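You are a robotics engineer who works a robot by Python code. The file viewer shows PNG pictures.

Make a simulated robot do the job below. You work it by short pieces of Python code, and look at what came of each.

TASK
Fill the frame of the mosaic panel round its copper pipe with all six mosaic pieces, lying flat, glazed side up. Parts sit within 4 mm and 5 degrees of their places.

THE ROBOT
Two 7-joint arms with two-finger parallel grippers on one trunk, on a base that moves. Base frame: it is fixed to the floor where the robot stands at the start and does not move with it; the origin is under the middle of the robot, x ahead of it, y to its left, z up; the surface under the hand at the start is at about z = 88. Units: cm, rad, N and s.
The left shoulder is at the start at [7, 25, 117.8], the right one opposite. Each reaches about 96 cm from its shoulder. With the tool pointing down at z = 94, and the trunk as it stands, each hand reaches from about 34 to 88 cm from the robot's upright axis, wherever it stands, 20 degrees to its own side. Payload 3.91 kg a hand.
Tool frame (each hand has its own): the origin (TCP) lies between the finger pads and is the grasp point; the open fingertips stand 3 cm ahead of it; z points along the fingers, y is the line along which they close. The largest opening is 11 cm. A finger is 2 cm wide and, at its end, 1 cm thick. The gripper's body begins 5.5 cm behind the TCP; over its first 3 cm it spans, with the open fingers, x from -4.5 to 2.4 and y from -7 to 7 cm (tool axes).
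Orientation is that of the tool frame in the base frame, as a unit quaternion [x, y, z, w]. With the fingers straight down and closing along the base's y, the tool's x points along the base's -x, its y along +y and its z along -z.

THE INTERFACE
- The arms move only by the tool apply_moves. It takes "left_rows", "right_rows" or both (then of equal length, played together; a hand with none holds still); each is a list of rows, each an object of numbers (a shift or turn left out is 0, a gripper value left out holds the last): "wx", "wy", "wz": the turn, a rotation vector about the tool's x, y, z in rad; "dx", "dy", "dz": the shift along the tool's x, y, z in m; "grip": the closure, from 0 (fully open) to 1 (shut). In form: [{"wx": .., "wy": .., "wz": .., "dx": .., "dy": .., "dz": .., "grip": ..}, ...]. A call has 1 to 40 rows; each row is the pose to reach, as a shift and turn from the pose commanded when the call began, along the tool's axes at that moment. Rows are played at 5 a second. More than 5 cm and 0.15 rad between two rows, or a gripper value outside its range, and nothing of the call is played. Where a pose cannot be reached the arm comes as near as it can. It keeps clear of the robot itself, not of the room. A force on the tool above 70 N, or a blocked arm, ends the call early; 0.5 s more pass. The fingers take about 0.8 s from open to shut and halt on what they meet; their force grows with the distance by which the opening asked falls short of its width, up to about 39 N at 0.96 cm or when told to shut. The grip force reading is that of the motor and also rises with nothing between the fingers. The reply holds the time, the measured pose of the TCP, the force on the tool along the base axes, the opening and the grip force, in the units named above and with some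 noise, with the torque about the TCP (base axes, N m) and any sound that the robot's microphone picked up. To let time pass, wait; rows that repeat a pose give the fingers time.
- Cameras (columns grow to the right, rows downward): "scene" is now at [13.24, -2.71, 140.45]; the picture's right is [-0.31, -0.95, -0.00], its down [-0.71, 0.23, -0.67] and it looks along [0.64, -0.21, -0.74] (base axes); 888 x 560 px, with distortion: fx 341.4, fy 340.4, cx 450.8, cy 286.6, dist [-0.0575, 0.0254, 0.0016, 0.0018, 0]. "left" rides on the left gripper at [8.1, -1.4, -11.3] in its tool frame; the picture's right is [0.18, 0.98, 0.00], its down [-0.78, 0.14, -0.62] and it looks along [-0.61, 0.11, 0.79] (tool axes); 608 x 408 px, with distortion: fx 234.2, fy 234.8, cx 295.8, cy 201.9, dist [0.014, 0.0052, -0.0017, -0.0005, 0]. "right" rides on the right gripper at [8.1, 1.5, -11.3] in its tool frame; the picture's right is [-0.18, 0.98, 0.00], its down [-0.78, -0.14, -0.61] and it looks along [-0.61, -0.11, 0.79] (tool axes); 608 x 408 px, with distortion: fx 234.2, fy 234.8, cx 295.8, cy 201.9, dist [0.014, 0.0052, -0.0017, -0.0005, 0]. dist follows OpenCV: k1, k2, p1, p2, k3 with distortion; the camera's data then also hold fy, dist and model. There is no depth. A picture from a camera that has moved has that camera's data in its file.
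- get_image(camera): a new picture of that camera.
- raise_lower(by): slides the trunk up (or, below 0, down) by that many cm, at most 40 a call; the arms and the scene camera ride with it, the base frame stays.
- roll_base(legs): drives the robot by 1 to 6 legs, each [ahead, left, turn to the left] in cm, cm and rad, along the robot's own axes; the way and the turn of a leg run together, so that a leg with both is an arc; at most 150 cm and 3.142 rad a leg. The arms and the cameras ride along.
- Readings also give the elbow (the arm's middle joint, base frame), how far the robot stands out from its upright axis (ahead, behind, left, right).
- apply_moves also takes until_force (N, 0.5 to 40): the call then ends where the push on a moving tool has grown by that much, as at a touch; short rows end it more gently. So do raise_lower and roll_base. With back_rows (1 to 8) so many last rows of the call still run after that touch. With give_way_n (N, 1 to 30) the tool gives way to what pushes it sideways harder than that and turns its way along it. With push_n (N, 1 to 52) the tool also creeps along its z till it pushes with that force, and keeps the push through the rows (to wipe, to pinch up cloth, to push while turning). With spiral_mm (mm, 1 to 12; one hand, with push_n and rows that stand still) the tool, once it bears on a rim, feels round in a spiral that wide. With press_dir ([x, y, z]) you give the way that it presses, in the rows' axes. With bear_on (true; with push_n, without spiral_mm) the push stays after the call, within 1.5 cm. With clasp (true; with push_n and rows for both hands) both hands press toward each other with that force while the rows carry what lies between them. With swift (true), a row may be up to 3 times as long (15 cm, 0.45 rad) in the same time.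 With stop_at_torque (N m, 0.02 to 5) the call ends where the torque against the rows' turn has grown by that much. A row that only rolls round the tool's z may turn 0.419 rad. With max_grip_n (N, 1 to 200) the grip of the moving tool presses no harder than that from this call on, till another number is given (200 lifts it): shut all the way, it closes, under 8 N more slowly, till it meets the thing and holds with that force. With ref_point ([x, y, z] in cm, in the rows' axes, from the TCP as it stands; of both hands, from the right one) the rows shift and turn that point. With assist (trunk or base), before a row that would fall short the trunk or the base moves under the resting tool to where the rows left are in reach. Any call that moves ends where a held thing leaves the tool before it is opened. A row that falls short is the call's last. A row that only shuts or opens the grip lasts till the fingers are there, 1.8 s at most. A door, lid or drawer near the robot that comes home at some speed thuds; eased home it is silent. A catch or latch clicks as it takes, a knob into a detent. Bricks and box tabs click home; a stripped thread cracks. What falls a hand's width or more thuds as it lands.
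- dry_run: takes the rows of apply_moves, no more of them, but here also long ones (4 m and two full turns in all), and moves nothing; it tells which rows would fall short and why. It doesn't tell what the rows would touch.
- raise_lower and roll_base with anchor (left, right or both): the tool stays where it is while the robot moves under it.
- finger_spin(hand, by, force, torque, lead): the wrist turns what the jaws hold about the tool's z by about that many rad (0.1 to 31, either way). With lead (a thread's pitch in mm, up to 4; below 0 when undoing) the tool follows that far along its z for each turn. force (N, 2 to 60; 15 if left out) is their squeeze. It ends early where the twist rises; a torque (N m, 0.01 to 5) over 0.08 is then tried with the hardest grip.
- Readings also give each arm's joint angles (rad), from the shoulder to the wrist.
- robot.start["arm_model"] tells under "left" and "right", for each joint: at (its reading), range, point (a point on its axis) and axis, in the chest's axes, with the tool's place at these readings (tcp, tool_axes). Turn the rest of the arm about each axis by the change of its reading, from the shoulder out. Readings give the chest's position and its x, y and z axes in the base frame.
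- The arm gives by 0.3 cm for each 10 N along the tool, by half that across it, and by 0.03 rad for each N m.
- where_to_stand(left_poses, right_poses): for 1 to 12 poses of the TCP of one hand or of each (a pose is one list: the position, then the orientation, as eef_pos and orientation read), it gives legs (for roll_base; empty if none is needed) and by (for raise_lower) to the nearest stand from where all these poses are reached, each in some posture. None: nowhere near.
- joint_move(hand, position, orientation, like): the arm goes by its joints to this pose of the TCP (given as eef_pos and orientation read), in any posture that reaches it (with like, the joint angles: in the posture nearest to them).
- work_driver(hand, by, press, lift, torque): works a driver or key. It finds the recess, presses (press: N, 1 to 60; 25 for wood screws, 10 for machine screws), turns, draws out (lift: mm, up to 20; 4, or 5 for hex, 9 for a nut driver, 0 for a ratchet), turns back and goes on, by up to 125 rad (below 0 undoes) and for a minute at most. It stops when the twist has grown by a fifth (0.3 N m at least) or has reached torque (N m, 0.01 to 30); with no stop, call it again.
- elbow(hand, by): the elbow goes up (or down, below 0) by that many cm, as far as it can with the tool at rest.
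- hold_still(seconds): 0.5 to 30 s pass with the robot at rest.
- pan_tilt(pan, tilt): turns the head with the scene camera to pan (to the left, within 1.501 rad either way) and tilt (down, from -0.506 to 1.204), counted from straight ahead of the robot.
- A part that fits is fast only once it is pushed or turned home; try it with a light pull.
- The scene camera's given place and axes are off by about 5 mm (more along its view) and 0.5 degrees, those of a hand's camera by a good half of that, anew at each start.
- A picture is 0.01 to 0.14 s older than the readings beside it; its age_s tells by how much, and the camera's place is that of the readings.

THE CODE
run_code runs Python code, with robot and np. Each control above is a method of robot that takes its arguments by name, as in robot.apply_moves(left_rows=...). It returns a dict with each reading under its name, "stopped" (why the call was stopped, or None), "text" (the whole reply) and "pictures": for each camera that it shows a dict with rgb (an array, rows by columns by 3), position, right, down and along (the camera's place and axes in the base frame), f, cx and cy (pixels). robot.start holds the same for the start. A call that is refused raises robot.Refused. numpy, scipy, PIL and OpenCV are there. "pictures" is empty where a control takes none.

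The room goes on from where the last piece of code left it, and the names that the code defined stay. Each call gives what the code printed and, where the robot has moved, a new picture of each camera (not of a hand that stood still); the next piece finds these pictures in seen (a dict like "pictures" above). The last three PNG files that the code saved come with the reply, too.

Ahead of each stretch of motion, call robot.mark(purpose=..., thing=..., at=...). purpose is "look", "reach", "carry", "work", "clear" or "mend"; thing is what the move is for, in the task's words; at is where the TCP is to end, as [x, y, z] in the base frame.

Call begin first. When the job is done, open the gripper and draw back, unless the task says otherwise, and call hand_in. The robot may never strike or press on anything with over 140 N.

Request:
begin()

```text
The code runs in /workdir/runs/start0.
t: 0.0
left_eef_pos: [55.08, 3.18, 123.27]
left_orientation: [-0.001, 1.0, 0.001, -0.001]
left_contact_force: [-0.3, -0.1, -0.1]
left_ft_torque: [0.0, 0.02, 0.02]
left_gripper_width: 11.0
left_grasp_force: 0.1
left_joint angles: [1.824, 0.323, -1.258, 1.552, -1.323, 1.958, -1.826]
left_elbow: [44.17, 36.22, 127.81]
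right_eef_pos: [42.7, -39.0, 116.98]
right_orientation: [-0.001, 1.0, 0.001, 0.0]
right_contact_force: [-0.3, -0.1, 0.5]
right_ft_torque: [-0.03, -0.01, -0.02]
right_gripper_width: 11.0
right_grasp_force: 0.1
right_joint angles: [1.665, 1.299, -1.129, 2.094, -1.265, 2.011, -2.272]
right_elbow: [19.28, -62.88, 119.8]
trunk travel left (down, up): [-61.3, 32.7]
robot x, y, heading: [0.22, -0.1, -0.004]
stands out: [59.9, 29.0, 43.5, 71.1]
chest position: [0.4, -0.2, 117.76]
chest axes: [[1.0, 0.0, -0.0036], [0.0, 1.0, 0.0014], [0.0036, -0.0014, 1.0]]
head pan, tilt: [-0.314, 0.834]
at 0 s; pictures: scene, right, left
```

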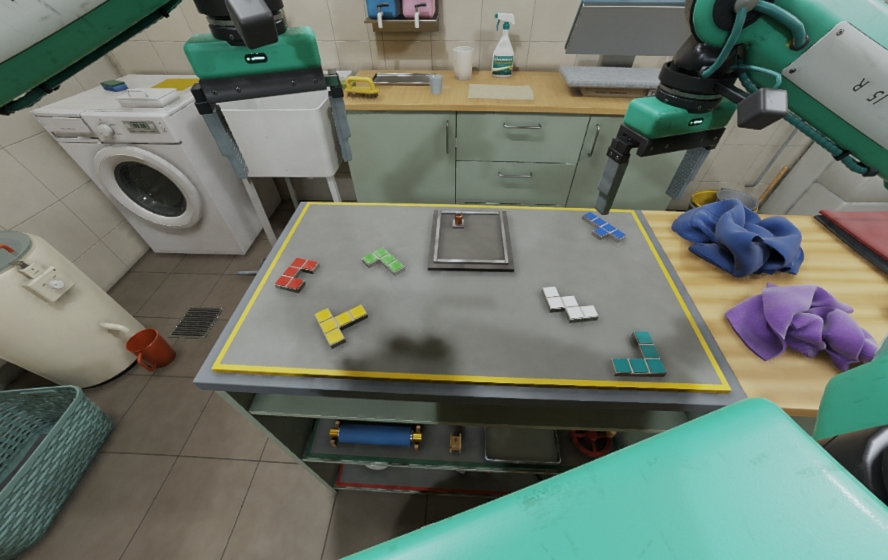

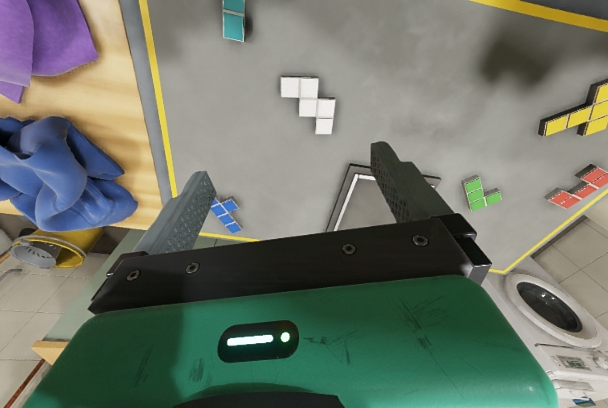

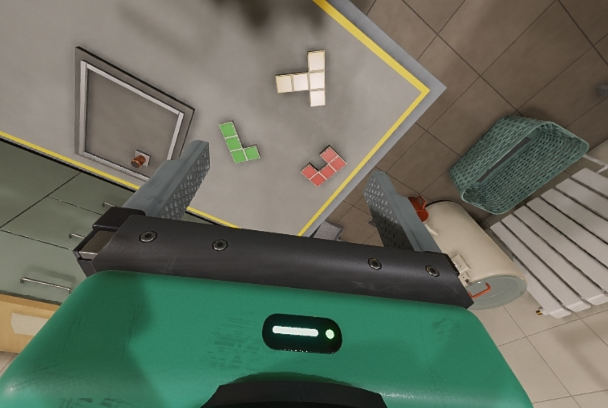

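```python
import cv2, json
from PIL import Image
s=robot.start
print(s.keys())
for k,v in s['pictures'].items():
    print(k,{a:b for a,b in v.items() if a!='rgb'}, v['rgb'].shape)
print(s['arm_model'])
print([m for m in dir(robot) if not m.startswith('_')])
im=s['pictures']['scene']['rgb']
Image.fromarray(im[180:420,190:760]).resize((1710,720),Image.LANCZOS).save('a.png')
```

```text
dict_keys(['stopped', 'text', 't', 'left_eef_pos', 'left_orientation', 'left_contact_force', 'left_ft_torque', 'left_gripper_width', 'left_grasp_force', 'left_joint angles', 'left_elbow', 'right_eef_pos', 'right_orientation', 'right_contact_force', 'right_ft_torque', 'right_gripper_width', 'right_grasp_force', 'right_joint angles', 'right_elbow', 'trunk travel left (down, up)', 'robot x, y, heading', 'stands out', 'chest position', 'chest axes', 'head pan, tilt', 'pictures', 'arm_model'])
scene {'position': array([ 13.24,  -2.71, 140.45]), 'right': array([-3.097e-01, -9.508e-01, -2.000e-04]), 'down': array([-0.7063,  0.2302, -0.6694]), 'along': array([ 0.6365, -0.2072, -0.7429]), 'f': 341.4, 'cx': 450.8, 'cy': 286.6, 'fy': 340.4, 'dist': array([-0.0575,  0.0254,  0.0016,  0.0018,  0.    ]), 'model': 'radial', 'age_s': 0.038} (560, 888, 3)
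right {'position': array([ 34.52, -37.69, 128.19]), 'right': array([ 1.772e-01,  9.841e-01, -2.000e-04]), 'down': array([ 0.7761, -0.1396,  0.6149]), 'along': array([ 0.6052, -0.1092, -0.7885]), 'f': 234.2, 'cx': 295.8, 'cy': 201.9, 'fy': 234.8, 'dist': array([ 0.014 ,  0.0052, -0.0017, -0.0005,  0.    ]), 'model': 'radial', 'age_s': 0.024} (408, 608, 3)
left {'position': array([ 47.13,   1.73, 134.46]), 'right': array([-1.777e-01,  9.840e-01, -2.000e-04]), 'down': array([0.7755, 0.1402, 0.6155]), 'along': array([ 0.6058,  0.1093, -0.788 ]), 'f': 234.2, 'cx': 295.8, 'cy': 201.9, 'fy': 234.8, 'dist': array([ 0.014 ,  0.0052, -0.0017, -0.0005,  0.    ]), 'model': 'radial', 'age_s': 0.019} (408, 608, 3)
{'left': {'at': [1.82317, 0.32254, -1.25768, 1.55177, -1.32279, 1.95756, -1.82544], 'range': [[-1.15192, 2.96706], [-0.40143, 2.56563], [-2.56563, 2.56563], [0.03491, 2.51327], [-2.86234, 2.86234], [-2.00713, 2.00713], [-3.00197, 3.00197]], 'point': [[6.58, 17.6, 0.03], [6.58, 25.16, 0.02], [17.59, 28.97, 2.9], [43.71, 36.05, 10.36], [48.27, 26.12, 15.32], [54.09, 3.58, 24.89], [54.13, 3.58, 19.39]], 'axis': [[0.0, -1.0, 0.0014], [-0.2531, 0.0013, 0.9674], [-0.9175, -0.3173, -0.2396], [0.3353, -0.2934, -0.8953], [-0.2313, 0.8956, -0.3801], [0.9677, 0.2522, 0.0055], [-0.0061, 0.0017, 1.0]], 'slides': [False, False, False, False, False, False, False], 'tcp': [54.21, 3.55, 5.89], 'tool_axes': [[-1.0, -0.0003, -0.0061], [-0.0003, 1.0, -0.0017], [0.0061, -0.0017, -1.0]]}, 'right': {'at': [1.66435, 1.29852, -1.12836, 2.0944, -1.26467, 2.01097, -2.27294], 'range': [[-1.15192, 2.96706], [-0.40143, 2.56563], [-2.56563, 2.56563], [0.03491, 2.51327], [-2.86234, 2.86234], [-2.00713, 2.00713], [-3.00197, 3.00197]], 'point': [[6.58, -17.28, 0.08], [6.58, -24.84, 0.09], [9.79, -36.4, 0.42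], [18.93, -62.88, 2.21], [27.1, -56.1, 7.83], [41.7, -38.67, 18.6], [41.74, -38.69, 13.1]], 'axis': [[0.0, -1.0, 0.0014], [0.0969, -0.0014, -0.9953], [0.2676, -0.9631, 0.0274], [-0.498, -0.1139, 0.8596], [0.5805, 0.6926, 0.4281], [-0.7643, 0.6448, -0.0068], [0.0066, -0.0027, -1.0]], 'slides': [False, False, False, False, False, False, False], 'tcp': [41.83, -38.73, -0.39], 'tool_axes': [[-1.0, -0.0014, -0.0066], [-0.0014, 1.0, -0.0027], [0.0066, -0.0027, -1.0]]}}
['Refused', 'start']
at 0 s; pictures: a.png
```

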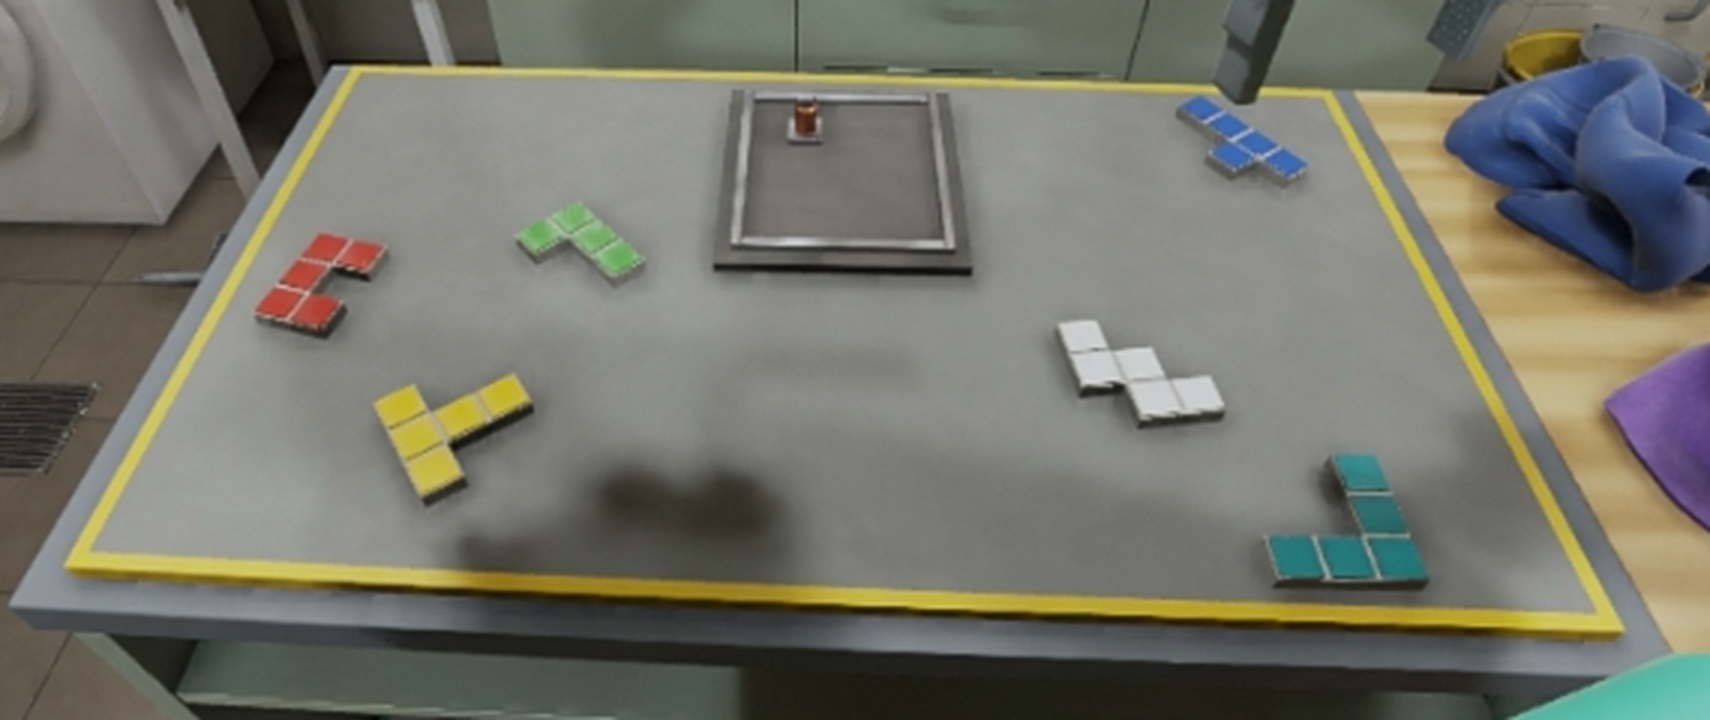

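```python
from scipy.spatial.transform import Rotation as Rot
from scipy.optimize import least_squares
def camR(c): return np.array([c['right'],c['down'],c['along']],float)
def camK(c): return np.array([[c['f'],0,c['cx']],[0,c.get('fy',c['f']),c['cy']],[0,0,1]],float)
def proj(c,P):
    P=np.asarray(P,float); sh=P.shape[:-1]
    Q=(P.reshape(-1,3)-np.array(c['position']))@camR(c).T
    x=Q[:,0]/Q[:,2]; y=Q[:,1]/Q[:,2]
    k1,k2,p1,p2,k3=c['dist']; r2=x*x+y*y
    rad=1+k1*r2+k2*r2**2+k3*r2**3
    xd=x*rad+2*p1*x*y+p2*(r2+2*x*x); yd=y*rad+p1*(r2+2*y*y)+2*p2*x*y
    uv=np.stack([c['f']*xd+c['cx'],c['fy']*yd+c['cy']],-1)
    uv[Q[:,2]<=0.1]=-1e4
    return uv.reshape(sh+(2,))
def ray(c,uv):
    uv=np.asarray(uv,float).reshape(-1,1,2)
    n=cv2.undistortPointsIter(uv,camK(c),np.array(c['dist'],float),None,None,(3,50,1e-9)).reshape(-1,2)
    d=np.c_[n,np.ones(len(n))]@camR(c)
    return d/np.linalg.norm(d,axis=1)[:,None]
def back(c,uv,z):
    d=ray(c,uv); p=np.array(c['position'])
    return p+d*((z-p[2])/d[:,2])[:,None]
def topview(c,x0,x1,y0,y1,z,s=10,img=None):
    # picture: up = +x, left = +y
    xs=x1-(np.arange(int((x1-x0)*s))+.5)/s; ys=y1-(np.arange(int((y1-y0)*s))+.5)/s
    X,Y=np.meshgrid(xs,ys,indexing='ij')
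    uv=proj(c,np.stack([X,Y,np.full_like(X,z)],-1)).astype(np.float32)
    return cv2.remap(c['rgb'] if img is None else img,uv[...,0],uv[...,1],cv2.INTER_CUBIC)
def grab(cam,n=1):
    r=[robot.get_image(camera=cam) for i in range(n)]
    cs=[(a['pictures'][cam] if 'pictures' in a else a) for a in r]
    c=dict(cs[0]); c['rgb']=np.clip(np.mean([a['rgb'].astype(float) for a in cs],0)+.5,0,255).astype(np.uint8)
    for k in ['position','right','down','along']: c[k]=np.mean([a[k] for a in cs],0)
    return c
P0={k:grab(k,6) for k in ['scene','left','right']}
for k in P0:
    print(k,P0[k]['position'],P0[k]['along'])
    Image.fromarray(topview(P0[k],15,100,-70,30,89,12)).save(k+'_top.png')
```

```text
scene [ 13.24  -2.71 140.45] [ 0.6365 -0.2072 -0.7429]
left [ 47.13   1.73 134.46] [ 0.6058  0.1093 -0.788 ]
right [ 34.52 -37.69 128.19] [ 0.6052 -0.1092 -0.7885]
at 0 s; pictures: scene_top.png, left_top.png, right_top.png
```

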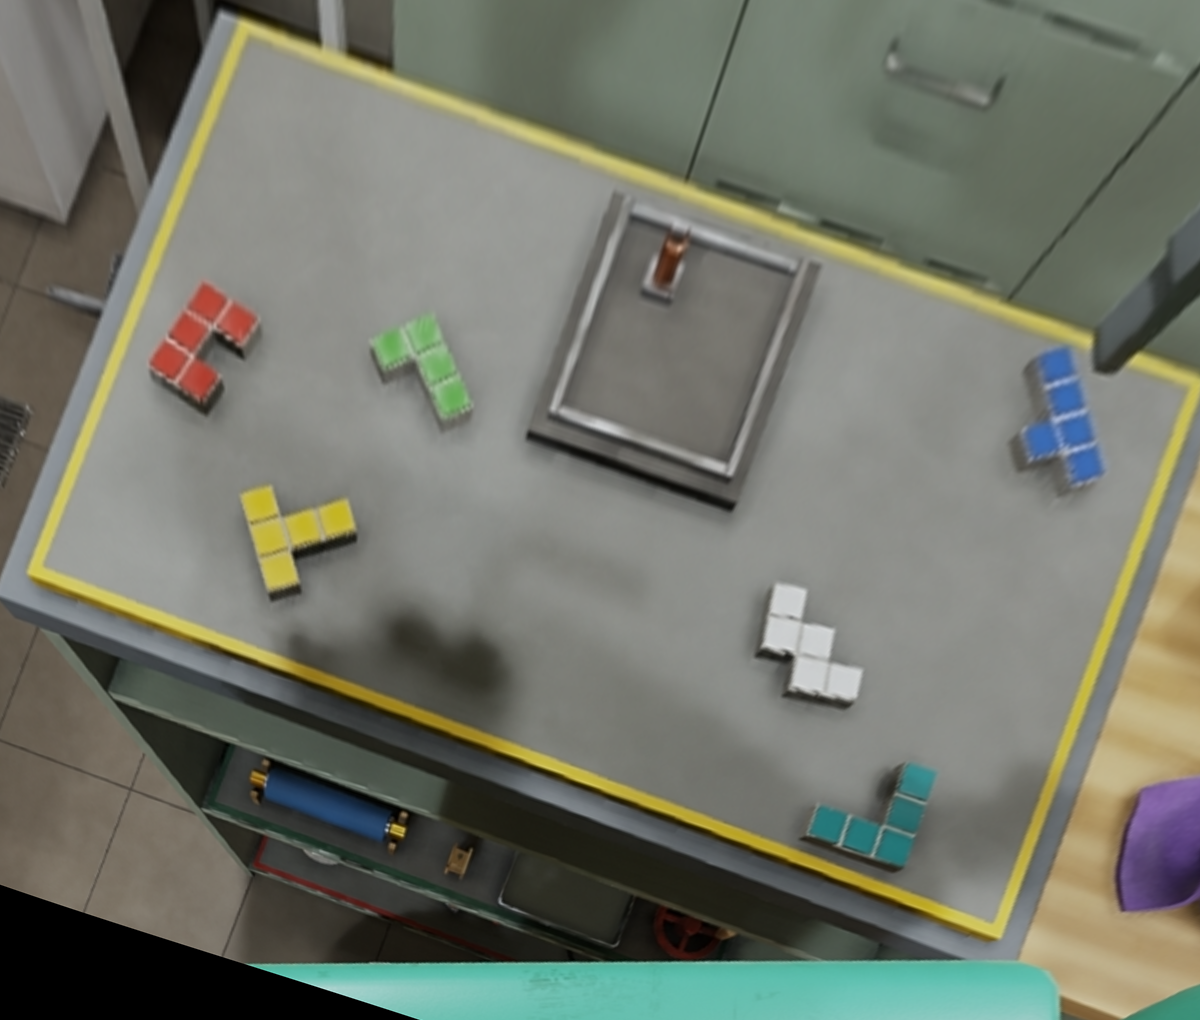

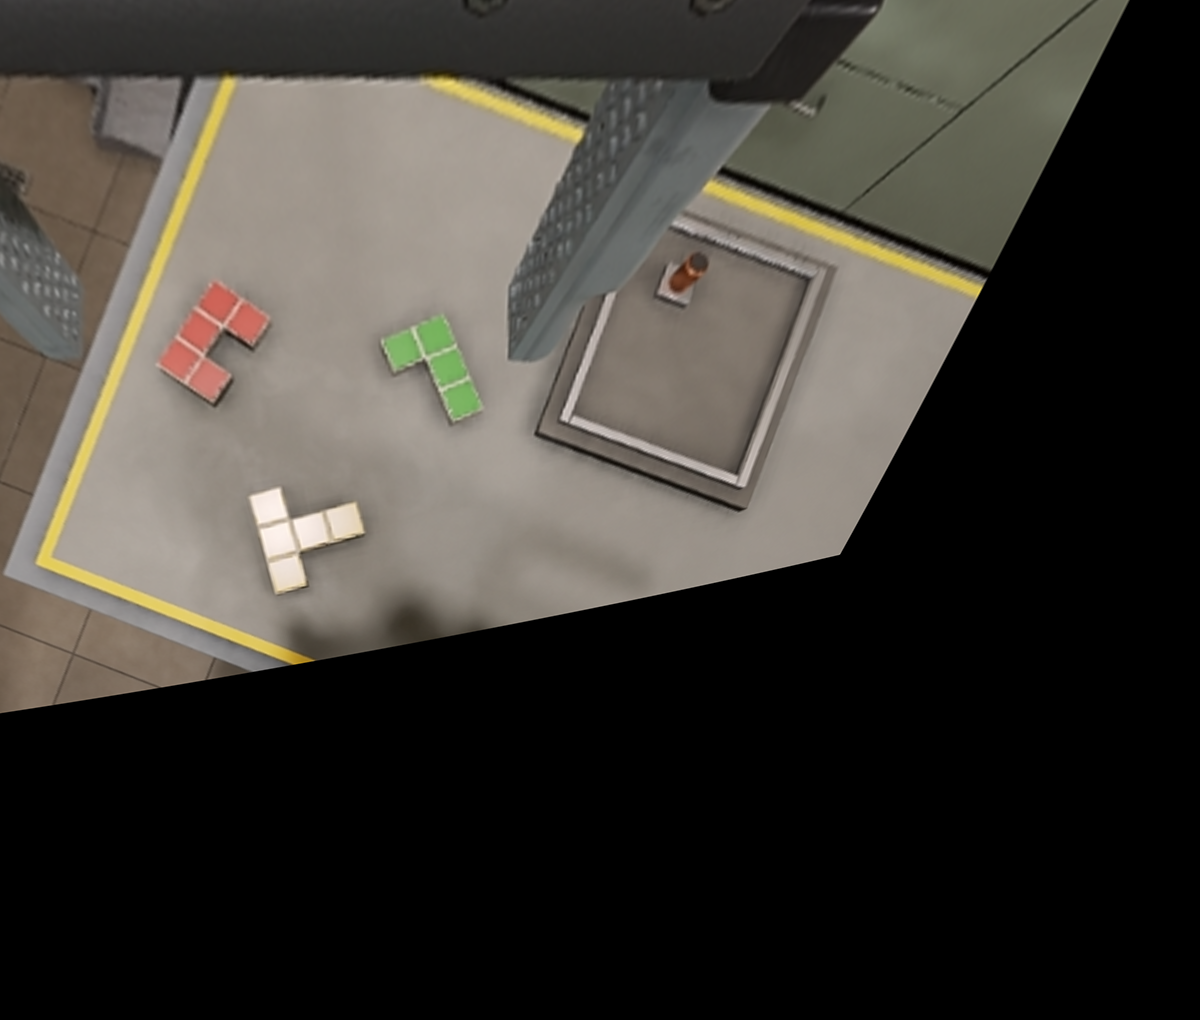

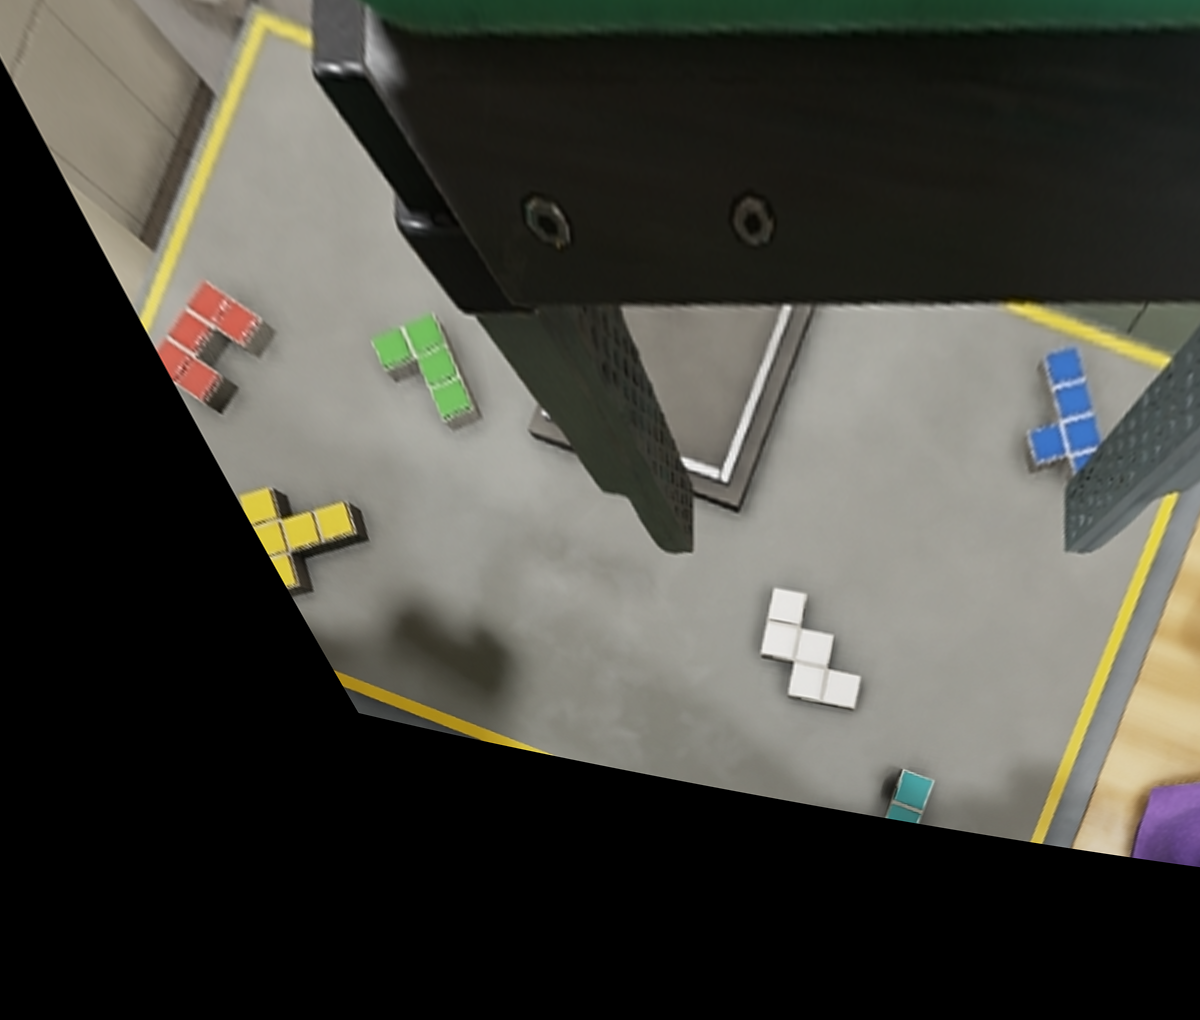

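```python
def crop(c,u0,u1,v0,v1,k,name=None):
    im=cv2.resize(c['rgb'][v0:v1,u0:u1],None,fx=k,fy=k,interpolation=cv2.INTER_CUBIC)
    if name: Image.fromarray(im).save(name)
    return im
P0={k:grab(k,12) for k in ['scene','left','right']}
crop(P0['scene'],415,530,195,285,10,'a.png')
crop(P0['left'],65,215,35,195,7,'b.png')
crop(P0['right'],318,608,70,240,5,'c.png')
```

```text
at 0 s; pictures: a.png, b.png, c.png
```

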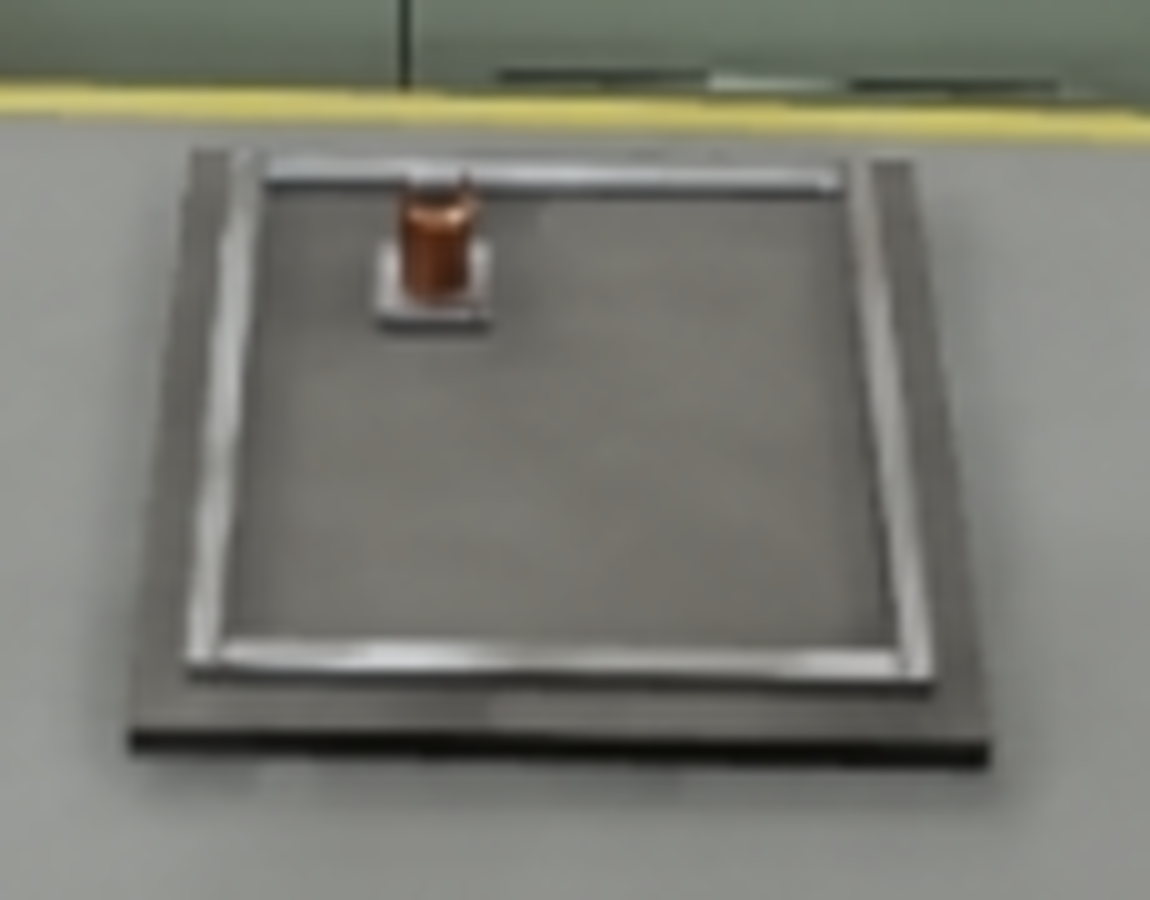

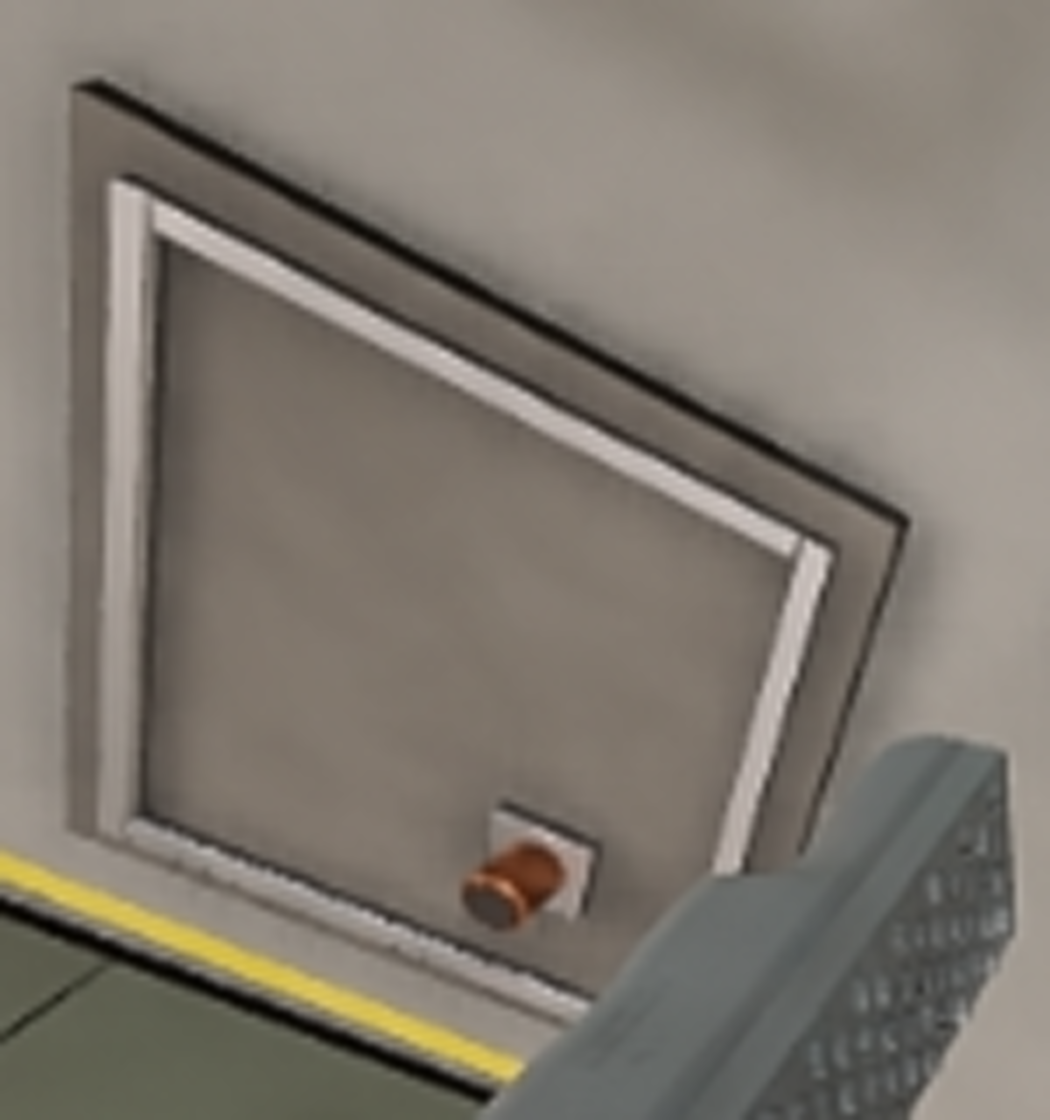

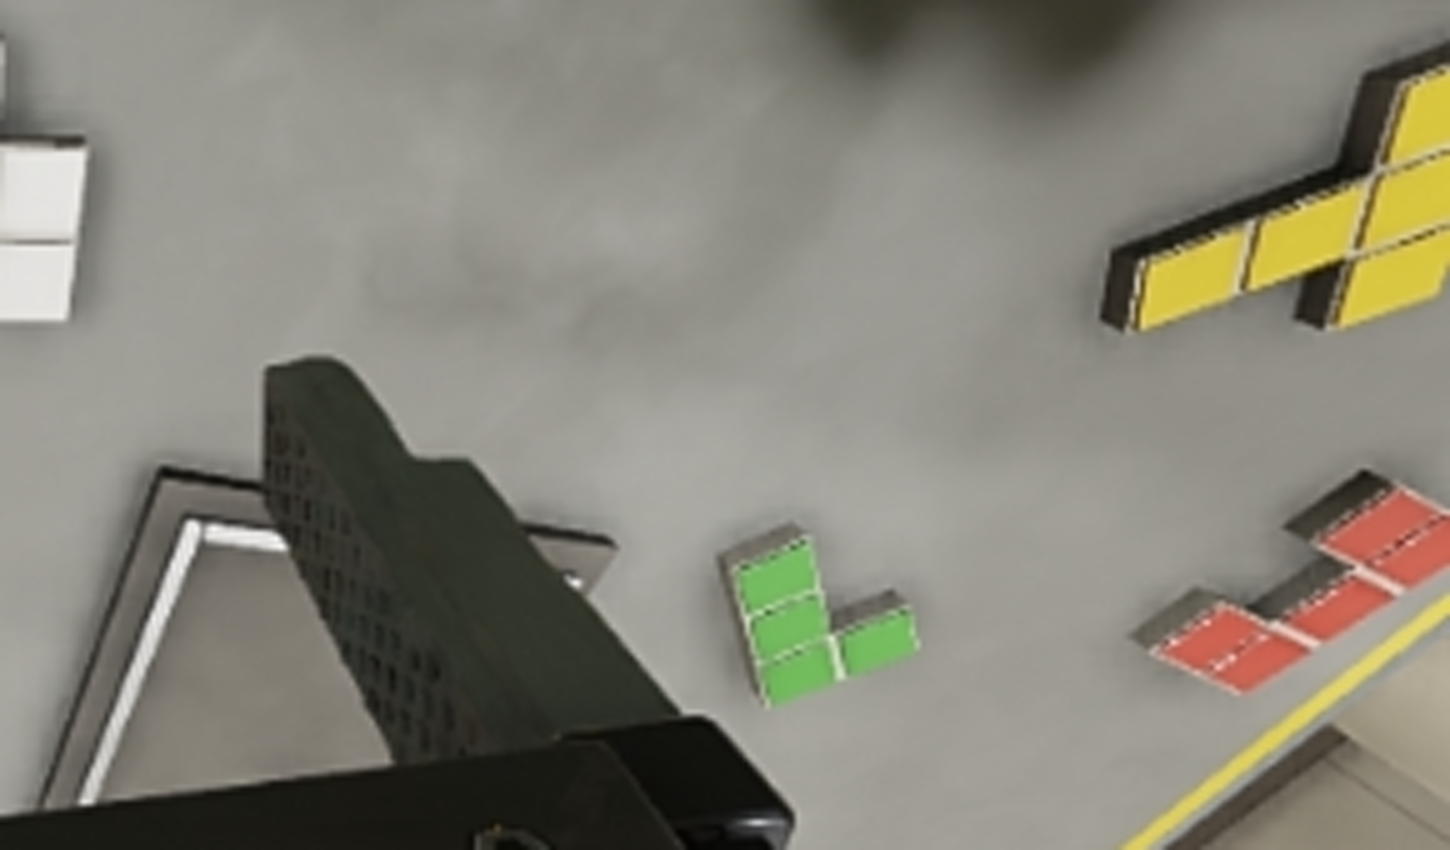

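```python
def cp(u0,v0,k,p): return (u0+(p[0]+.5)/k-.5, v0+(p[1]+.5)/k-.5)
def tri(obs):
    A=np.zeros((3,3));b=np.zeros(3)
    for c,uv in obs:
        d=ray(c,uv)[0];M=np.eye(3)-np.outer(d,d);A+=M;b+=M@np.array(c['position'])
    P=np.linalg.solve(A,b)
    return P.round(2),[np.round(proj(c,P)-uv,1) for c,uv in obs]
S,L,R=P0['scene'],P0['left'],P0['right']
print('near right outer',tri([(S,cp(415,195,10,(934,678))),(L,cp(65,35,7,(111,180))),(R,cp(318,70,5,(187,519)))]))
print('near left outer',tri([(S,cp(415,195,10,(187,663))),(L,cp(65,35,7,(834,551)))]))
print('far right outer',tri([(S,cp(415,195,10,(868,160))),(L,cp(65,35,7,(98,832)))]))
print('collar nl',tri([(S,cp(415,195,10,(376,317))),(L,cp(65,35,7,(594,850)))]))
print('collar nr',tri([(S,cp(415,195,10,(489,319))),(L,cp(65,35,7,(497,808)))]))
print('pipe top',tri([(S,cp(415,195,10,(438,192))),(L,cp(65,35,7,(492,903)))]))
print('board nr top',tri([(S,cp(415,195,10,(991,742))),(L,cp(65,35,7,(72,88))),(R,cp(318,70,5,(160,474)))]))
print('board nr bottom',tri([(S,cp(415,195,10,(988,768))),(L,cp(65,35,7,(98,78))),(R,cp(318,70,5,(158,464)))]))
shapes={'U':[(0,0),(0,1),(1,0),(2,0),(2,1)],'L':[(0,0),(0,1),(1,1),(2,1)],'T':[(0,0),(1,0),(2,0),(1,1),(1,2)],
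'W':[(0,0),(1,0),(1,1),(2,1),(2,2)],'V':[(0,2),(1,2),(2,2),(2,1),(2,0)],'Y':[(0,1),(1,1),(2,1),(3,1),(2,0)]}
def norm(cs):
    r0=min(r for r,c in cs);c0=min(c for r,c in cs);return tuple(sorted((r-r0,c-c0) for r,c in cs))
def solve(pipe,NR=6,NC=5,flip=False):
    pl={}
    for n,cs in shapes.items():
        os_=set()
        for f in ([1,-1] if flip else [1]):
            q=[(r,c*f) for r,c in cs]
            for k in range(4):
                os_.add(norm(q)); q=[(-c,r) for r,c in q]
        pl[n]=[frozenset((r+a,c+b) for r,c in o) for o in os_ for a in range(NR) for b in range(NC) if all(r+a<NR and c+b<NC and (r+a,c+b)!=pipe for r,c in o)]
    sols=[]
    def rec(free,used):
        if not free: sols.append(dict(used));return
        t=min(free)
        for n in pl:
            if n in used: continue
            for p in pl[n]:
                if t in p and p<=free:
                    used[n]=p;rec(free-p,used);del used[n]
    rec(frozenset((r,c) for r in range(NR) for c in range(NC))-{pipe},{})
    return sols
def show(s):
    for r in range(6): print(' '.join(next((n for n in s if (r,c) in s[n]),'o') for c in range(5)))
    print()
sols=solve((1,1))
for s_ in sols: show(s_)
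print(len(solve((1,1),flip=True)))
```

```text
near right outer (array([ 59.03, -30.72,  90.34]), [array([ 1.7, -0.4]), array([2.5, 0.3]), array([0.6, 0.5])])
near left outer (array([ 64.26, -15.64,  90.61]), [array([ 1.1, -0.9]), array([ 1.7, -0.3])])
far right outer (array([ 75.76, -36.31,  91.35]), [array([ 0.9, -1.4]), array([ 2.3, -0.8])])
collar nl (array([ 74.07, -23.14,  90.9 ]), [array([ 1.2, -1.4]), array([ 2.3, -0.7])])
collar nr (array([ 73.26, -25.63,  90.82]), [array([ 1.1, -1.3]), array([ 2.2, -0.7])])
pipe top (array([ 74.62, -24.73,  93.64]), [array([ 0.9, -1.1]), array([ 1.8, -0.6])])
board nr top (array([ 57.51, -31.49,  89.52]), [array([ 1.9, -0.1]), array([2.4, 0.3]), array([0.8, 0.9])])
board nr bottom (array([ 57.4 , -31.44,  88.83]), [array([1.7, 0. ]), array([2. , 0.7]), array([0.8, 0.5])])
V V V L L
V o U U L
V W W U L
W W U U T
W Y T T T
Y Y Y Y T

5
at 0 s; pictures: none, as the robot has not moved
```

```python
SOL=sols[0]
# piece model frame = panel frame: X toward far (row decreasing), Y toward left (col decreasing); unit cell, origin panel centre
def cellxy(r,c): return np.array([2.5-r,2.0-c])
CELLS={n:np.array([cellxy(*rc) for rc in sorted(SOL[n])]) for n in SOL}
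CEN={n:CELLS[n].mean(0) for n in SOL}
def R2(a): return np.array([[np.cos(a),-np.sin(a)],[np.sin(a),np.cos(a)]])
px={'U':[(208,303),(238,322),(189,332),(170,362),(200,381)],'L':[(390,347),(423,335),(437,367),(452,400)],
'T':[(260,504),(270,537),(280,571),(304,527),(337,517)],'W':[(788,601),(781,635),(817,641),(809,675),(844,681)],
'V':[(916,781),(905,814),(894,846),(861,835),(828,824)],'Y':[(1055,365),(1065,397),(1073,430),(1083,465),(1040,440)]}
import itertools
POSE={}
for n in px:
    W_=np.array([(100-v/12,30-u/12) for u,v in px[n]]); m=W_.mean(0)
    best=min((np.linalg.norm((((CELLS[n]-CEN[n])*2.88)@R2(a).T+m)[:,None]-W_[None],axis=2).min(1).sum(),a) for a in np.radians(np.arange(-180,180,.5)))
    POSE[n]=np.array([m[0],m[1],best[1]]);print(n,m.round(1),np.degrees(best[1]),round(best[0],2))
def cellsW(n,pose,pitch,z):
    q=((CELLS[n]-CEN[n])*pitch)@R2(pose[2]).T+pose[:2]
    return np.c_[q,np.full(len(q),z)]
crop(R,265,350,60,145,12,'a.png');crop(L,205,360,40,195,7,'b.png');crop(S,530,680,275,390,8,'c.png')
```

```text
U [71.7 13.2] 147.5 0.3
L [69.8 -5.5] 23.5 0.4
T [55.7  5.8] -163.0 0.23
W [ 46.1 -37.3] 80.0 0.26
V [ 31.7 -43.4] 161.0 0.12
Y [ 65.  -58.6] 105.5 0.32
at 0 s; pictures: a.png, b.png, c.png
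```

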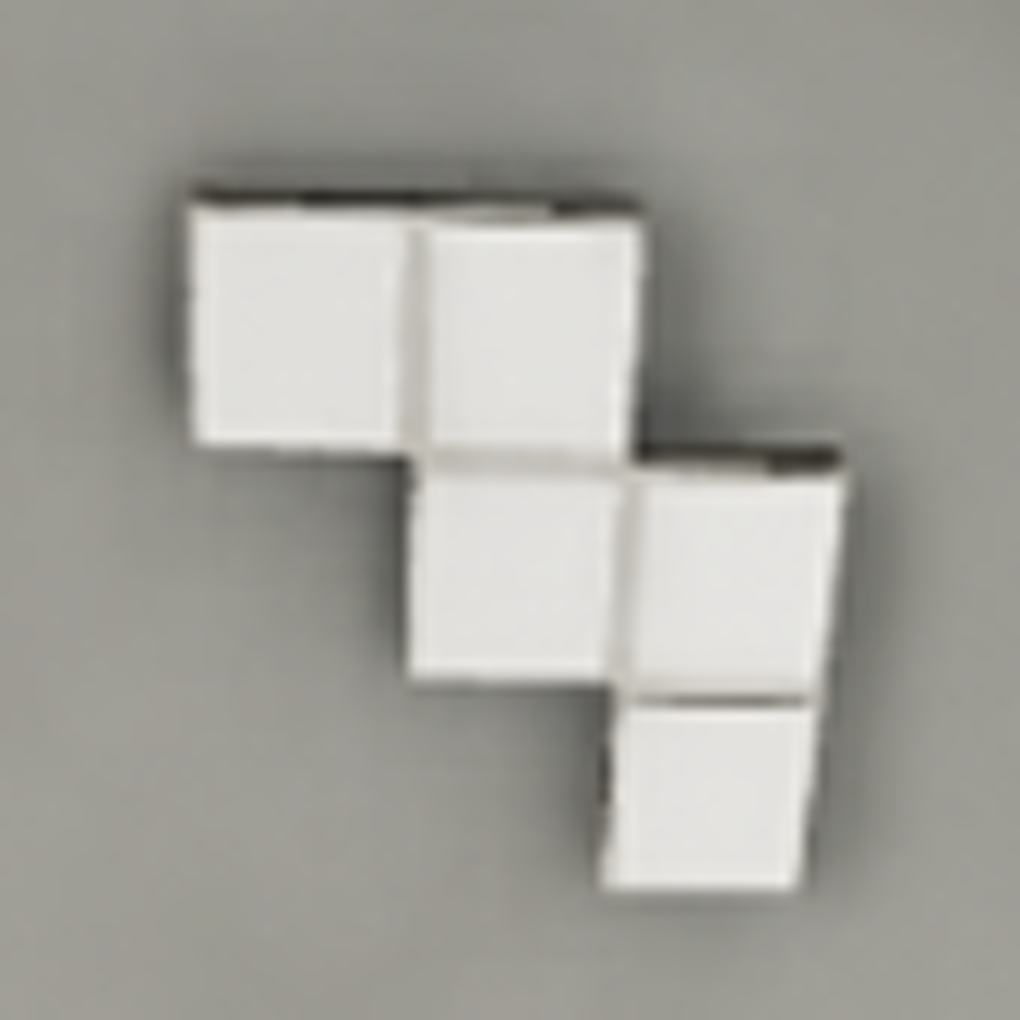

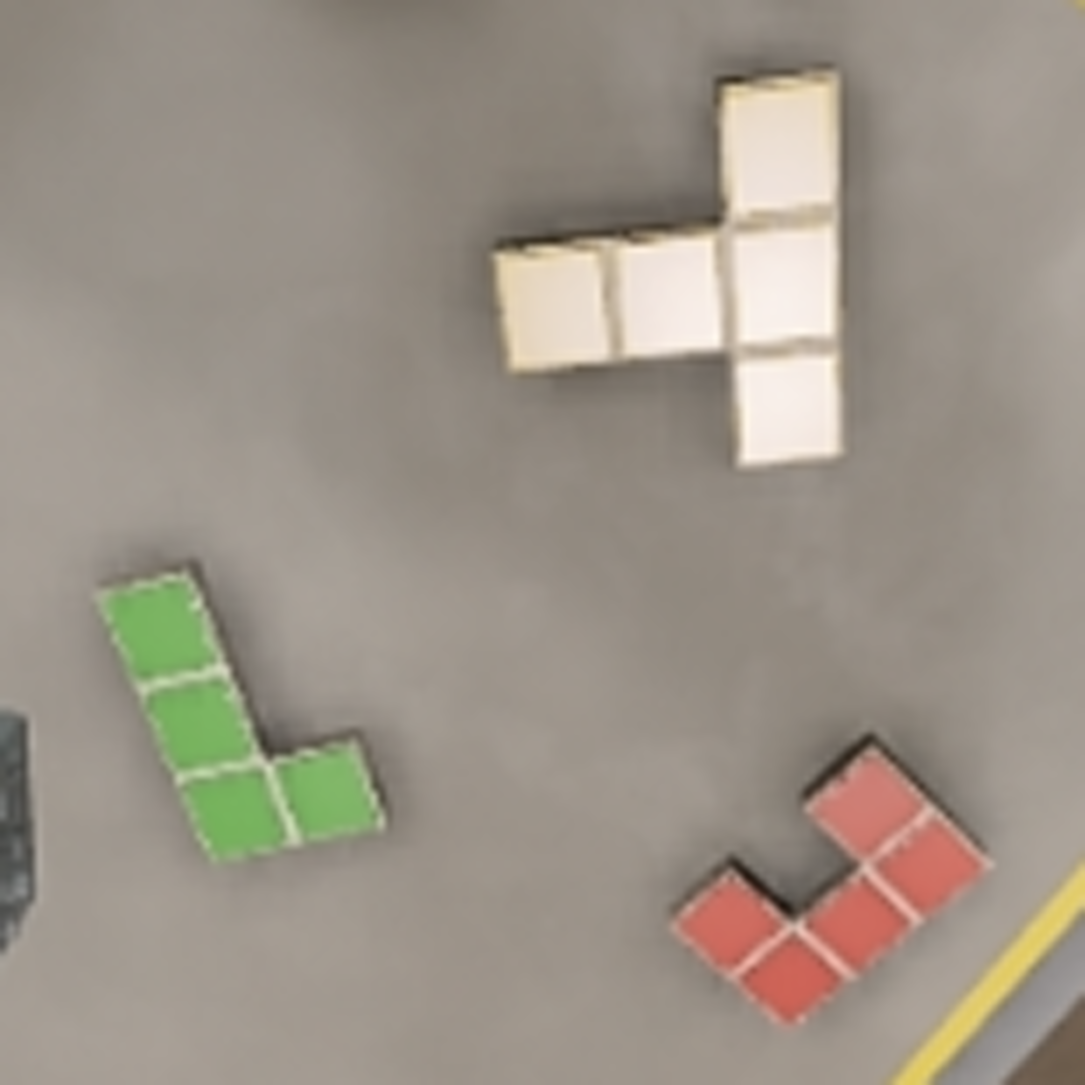

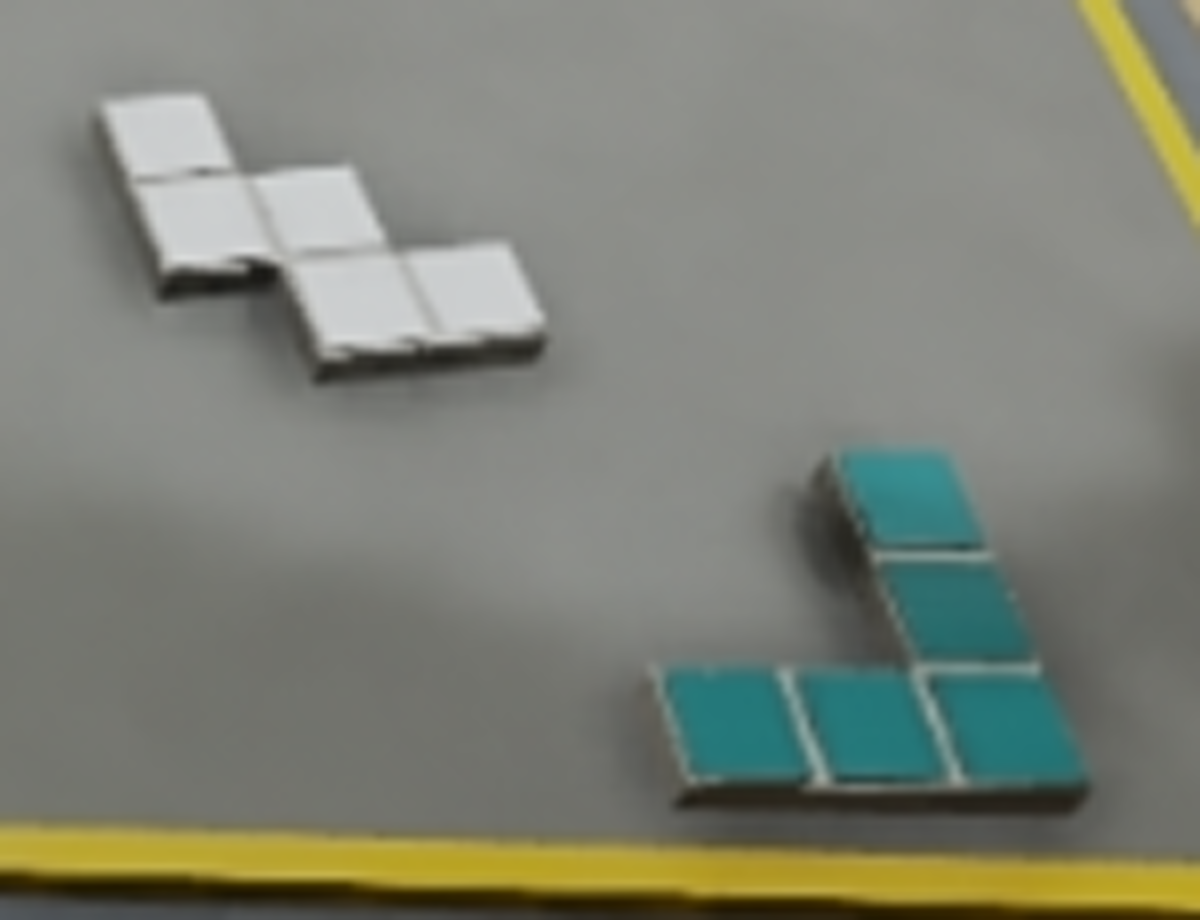

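```python
from scipy.ndimage import gaussian_filter, distance_transform_edt
import time
def outline(n):
    cs=CELLS[n]; st={tuple(c) for c in cs}; E={}
    for c in cs:
        for d in [(1,0),(0,1),(-1,0),(0,-1)]:
            d=np.array(d,float)
            if tuple(c+d) not in st:
                t=np.array([-d[1],d[0]]); E[tuple(c+d/2-t/2)]=(tuple(c+d/2+t/2),d)
    k=next(iter(E)); V=[];N=[];k0=k
    while True:
        V.append(k);N.append(E[k][1]);k=E[k][0]
        if k==k0:break
    out=[(np.array(V[i])-CEN[n],N[i-1]+N[i],N[i]) for i in range(len(V)) if not np.allclose(N[i-1],N[i])]
    return [np.array(a) for a in zip(*out)]
OUT={n:outline(n) for n in CELLS}
G=dict(p=2.8,g=0.05,H=1.3,a=1.27,hg=0.08)
def T4(R_,t):
    T=np.eye(4);T[:3,:3]=R_;T[:3,3]=t;return T
def Rz(a): return Rot.from_euler('z',a).as_matrix()
def Tpose(x,y,z,a,rx=0,ry=0): return T4(Rz(a)@Rot.from_rotvec([rx,ry,0]).as_matrix(),[x,y,z])
def tf(T,P): return np.asarray(P,float)@T[:3,:3].T+T[:3,3]
def at(P,z): P=np.asarray(P,float); return np.c_[P,np.full(len(P),z)]
SQ=np.array([[1,-1],[1,1],[-1,1],[-1,-1]],float)
def prism(V,z0,z1,T,cam,name,layer,sidekey=None):
    F=[];cl=tf(np.linalg.inv(T),cam['position'])
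    for i in range(len(V)):
        a,b=V[i],V[(i+1)%len(V)];nrm=np.array([b[1]-a[1],a[0]-b[0]])
        if nrm@(cl[:2]-a)>0:
            F.append((layer,sidekey or f'{name}s{i}',tf(T,[[*a,z0],[*b,z0],[*b,z1],[*a,z1]])))
    F.append((layer+1,name+'t',tf(T,at(V,z1))))
    return F
def piece_faces(n,T,cam,g=None):   # origin: centroid on top of glaze
    g=g or G
    V=OUT[n][0]*g['p']-OUT[n][1]*g['g']
    F=prism(V,-g['H'],-g['hg'],T,cam,n+'b',10)
    for i,c in enumerate((CELLS[n]-CEN[n])*g['p']):
        F+=prism(c+SQ*g['a'],-g['hg'],0,T,cam,f'{n}g{i}',12,sidekey=n+'gs')
    return F
def subdiv(P,step=2.5):
    o=[]
    for i in range(len(P)):
        a,b=P[i],P[(i+1)%len(P)];m=max(1,int(np.linalg.norm(b-a)/step))
        o+=[a+(b-a)*j/m for j in range(m)]
    return np.array(o)
def labels(cam,F,win,keys,ss):
    u0,u1,v0,v1=win; lab=np.zeros(((v1-v0)*ss,(u1-u0)*ss),np.uint8)
    for l,k,P in sorted(F,key=lambda f:f[0]):
        if k not in keys: keys.append(k)
        uv=(proj(cam,subdiv(P))-[u0,v0]+.5)*ss-.5
        cv2.fillPoly(lab,[np.round(uv*16).astype(np.int32)],keys.index(k),shift=4)
    return lab
class Fit:
    def __init__(s,cam,F,mask=None,margin=5,ss=6,sig=0.7,band=None):
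        s.cam=cam;s.ss=ss;s.sig=sig
        uv=np.vstack([proj(cam,f[2]) for f in F]);h,w=cam['rgb'].shape[:2]
        u0,v0=np.maximum(np.floor(uv.min(0))-margin-2,0).astype(int);u1,v1=np.minimum(np.ceil(uv.max(0))+margin+3,[w,h]).astype(int)
        s.win=(u0,u1,v0,v1);s.h,s.w=v1-v0,u1-u0;s.keys=['bg']
        s.I=cam['rgb'][v0:v1,u0:u1].astype(np.float32)
        s.idx=((np.arange(s.h*ss)//ss)[:,None]*s.w+(np.arange(s.w*ss)//ss)[None]).astype(np.int64)
        big=labels(cam,F,s.win,s.keys,ss);lab=big[ss//2::ss,ss//2::ss]
        d=distance_transform_edt(lab==0);s.m=d<=margin
        if band:
            b=big.reshape(s.h,ss,s.w,ss);e=(b.max((1,3))!=b.min((1,3)))
            e[1:]|=lab[1:]!=lab[:-1];e[:,1:]|=lab[:,1:]!=lab[:,:-1]
            s.m&=distance_transform_edt(~e)<=band
        if mask is not None: s.m&=mask[v0:v1,u0:u1]
        vv,uu=np.mgrid[:s.h,:s.w];s.x=(uu/s.w-.5)[s.m];s.y=(vv/s.h-.5)[s.m]
    def res(s,F,cam=None,full=False):
        lab=labels(cam or s.cam,F,s.win,s.keys,s.ss);K=len(s.keys)
        cov=(np.bincount((s.idx*K+lab).ravel(),minlength=s.h*s.w*K).reshape(s.h,s.w,K)/s.ss**2).astype(np.float32)
        ao=cv2.GaussianBlur(1-cov[...,0],(0,0),4)[s.m]
        cov=cv2.GaussianBlur(cov,(0,0),s.sig)
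        A=cov[s.m];b=A[:,0]
        A=np.c_[A,b*ao,b*s.x*s.x,b*s.x*s.y,b*s.y*s.y,A*s.x[:,None],A*s.y[:,None]].astype(float)
        Y=s.I[s.m];C=np.linalg.solve(A.T@A+1e-3*np.eye(A.shape[1]),A.T@Y)
        if full:
            o=np.zeros_like(s.I);o[s.m]=A@C;return o
        return (A@C-Y).ravel()
    def vis(s,F,k=5,cam=None):
        o=s.res(F,cam,True);e=np.where(s.m[...,None],128+(o-s.I)*2,0)
        return cv2.resize(np.clip(np.hstack([s.I,o,e]),0,255).astype(np.uint8),None,fx=k,fy=k,interpolation=cv2.INTER_CUBIC)
def gn(f,x,steps,it=8,c=20):
    x=np.array(x,float);steps=np.array(steps,float);r=f(x)
    cost=lambda r:np.sum(np.sqrt(1+(r/c)**2))
    for i in range(it):
        J=np.array([(f(x+d)-f(x-d))/2 for d in np.diag(steps)]).T
        w=1/np.sqrt(1+(r/c)**2);H=J.T@(J*w[:,None])
        dx=-np.linalg.solve(H+1e-5*np.trace(H)/len(x)*np.eye(len(x)),J.T@(w*r))
        best=None
        for al in [1,2,4,.5]:
            rn=f(x+al*dx*steps)
            if best is None or cost(rn)<best[0]:best=(cost(rn),al,rn)
        if best[0]>=cost(r):break
        x=x+best[1]*dx*steps;r=best[2]
        if np.abs(best[1]*dx).max()<0.03:break
    return x,np.sqrt(np.mean(r**2))
def stack(ims,name):
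    w=max(i.shape[1] for i in ims)
    Image.fromarray(np.vstack([np.pad(i,((0,4),(0,w-i.shape[1]),(0,0))) for i in ims])).save(name)
def coarse(cam,n,pose,z,rng=1.5,mask=None):
    s=10;x0,y0=pose[0]-9,pose[1]-9
    tv=topview(cam,x0,x0+18.001,y0,y0+18.001,z,s).astype(np.float32)
    sc=tv.max(2) if n in 'WT' else tv.max(2)-tv.min(2)
    best=None
    for da in np.radians([-3,-1.5,0,1.5,3]):
        V=(OUT[n][0]*G['p'])@R2(pose[2]+da).T;m=int(180-2*rng*s)
        t=np.zeros((m,m),np.float32);cv2.fillPoly(t,[np.round((m/2-.5-V[:,::-1]*s)*16).astype(np.int32)],1,shift=4)
        r=cv2.matchTemplate(sc,t,cv2.TM_CCOEFF_NORMED);i,j=np.unravel_index(r.argmax(),r.shape)
        if best is None or r.max()>best[0]:best=(r.max(),np.array([pose[0]+rng-i/s,pose[1]+rng-j/s,pose[2]+da]))
    return best[1]
t0=time.time();ims=[];FITS={}
for cn,cam,ns in [('S',S,'ULTWVY'),('L',L,'ULT'),('R',R,'LW')]:
    for n in ns:
        p=coarse(cam,n,POSE[n],89.7)
        mk=lambda x:piece_faces(n,Tpose(*x[:4]),cam,dict(G,H=x[4]))
        x=[p[0],p[1],89.7,p[2],1.3];ft=Fit(cam,mk(x))
        x,e=gn(lambda x:ft.res(mk(x)),x,[.06,.06,.1,.015,.1],12)
        FITS[cn,n]=x;print(cn,n,x.round(3),round(e,1));ims.append(ft.vis(mk(x),3))
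print(time.time()-t0);stack(ims,'a.png')
```

```text
S U [70.845 13.067 89.762  2.55   1.188] 7.2
S L [69.112 -5.458 89.7    0.41   1.3  ] 6.5
S T [55.128  5.787 89.644 -2.861  1.179] 7.0
S W [ 45.547 -36.755  89.866   1.379   1.152] 7.5
S V [ 31.423 -43.127  89.374   2.814   2.216] 8.2
S Y [ 64.336 -57.998  89.691   1.838   1.311] 9.7
L U [71.244 12.235 89.916  2.544  0.969] 7.6
L L [69.374 -6.271 89.742  0.409  1.15 ] 7.1
L T [55.268  5.093 89.98  -2.869  1.521] 7.9
R L [69.199 -6.108 89.703  0.401  1.131] 8.2
R W [ 45.213 -37.201  90.294   1.371   1.056] 8.0
1.547644853591919
at 0 s; pictures: a.png
```

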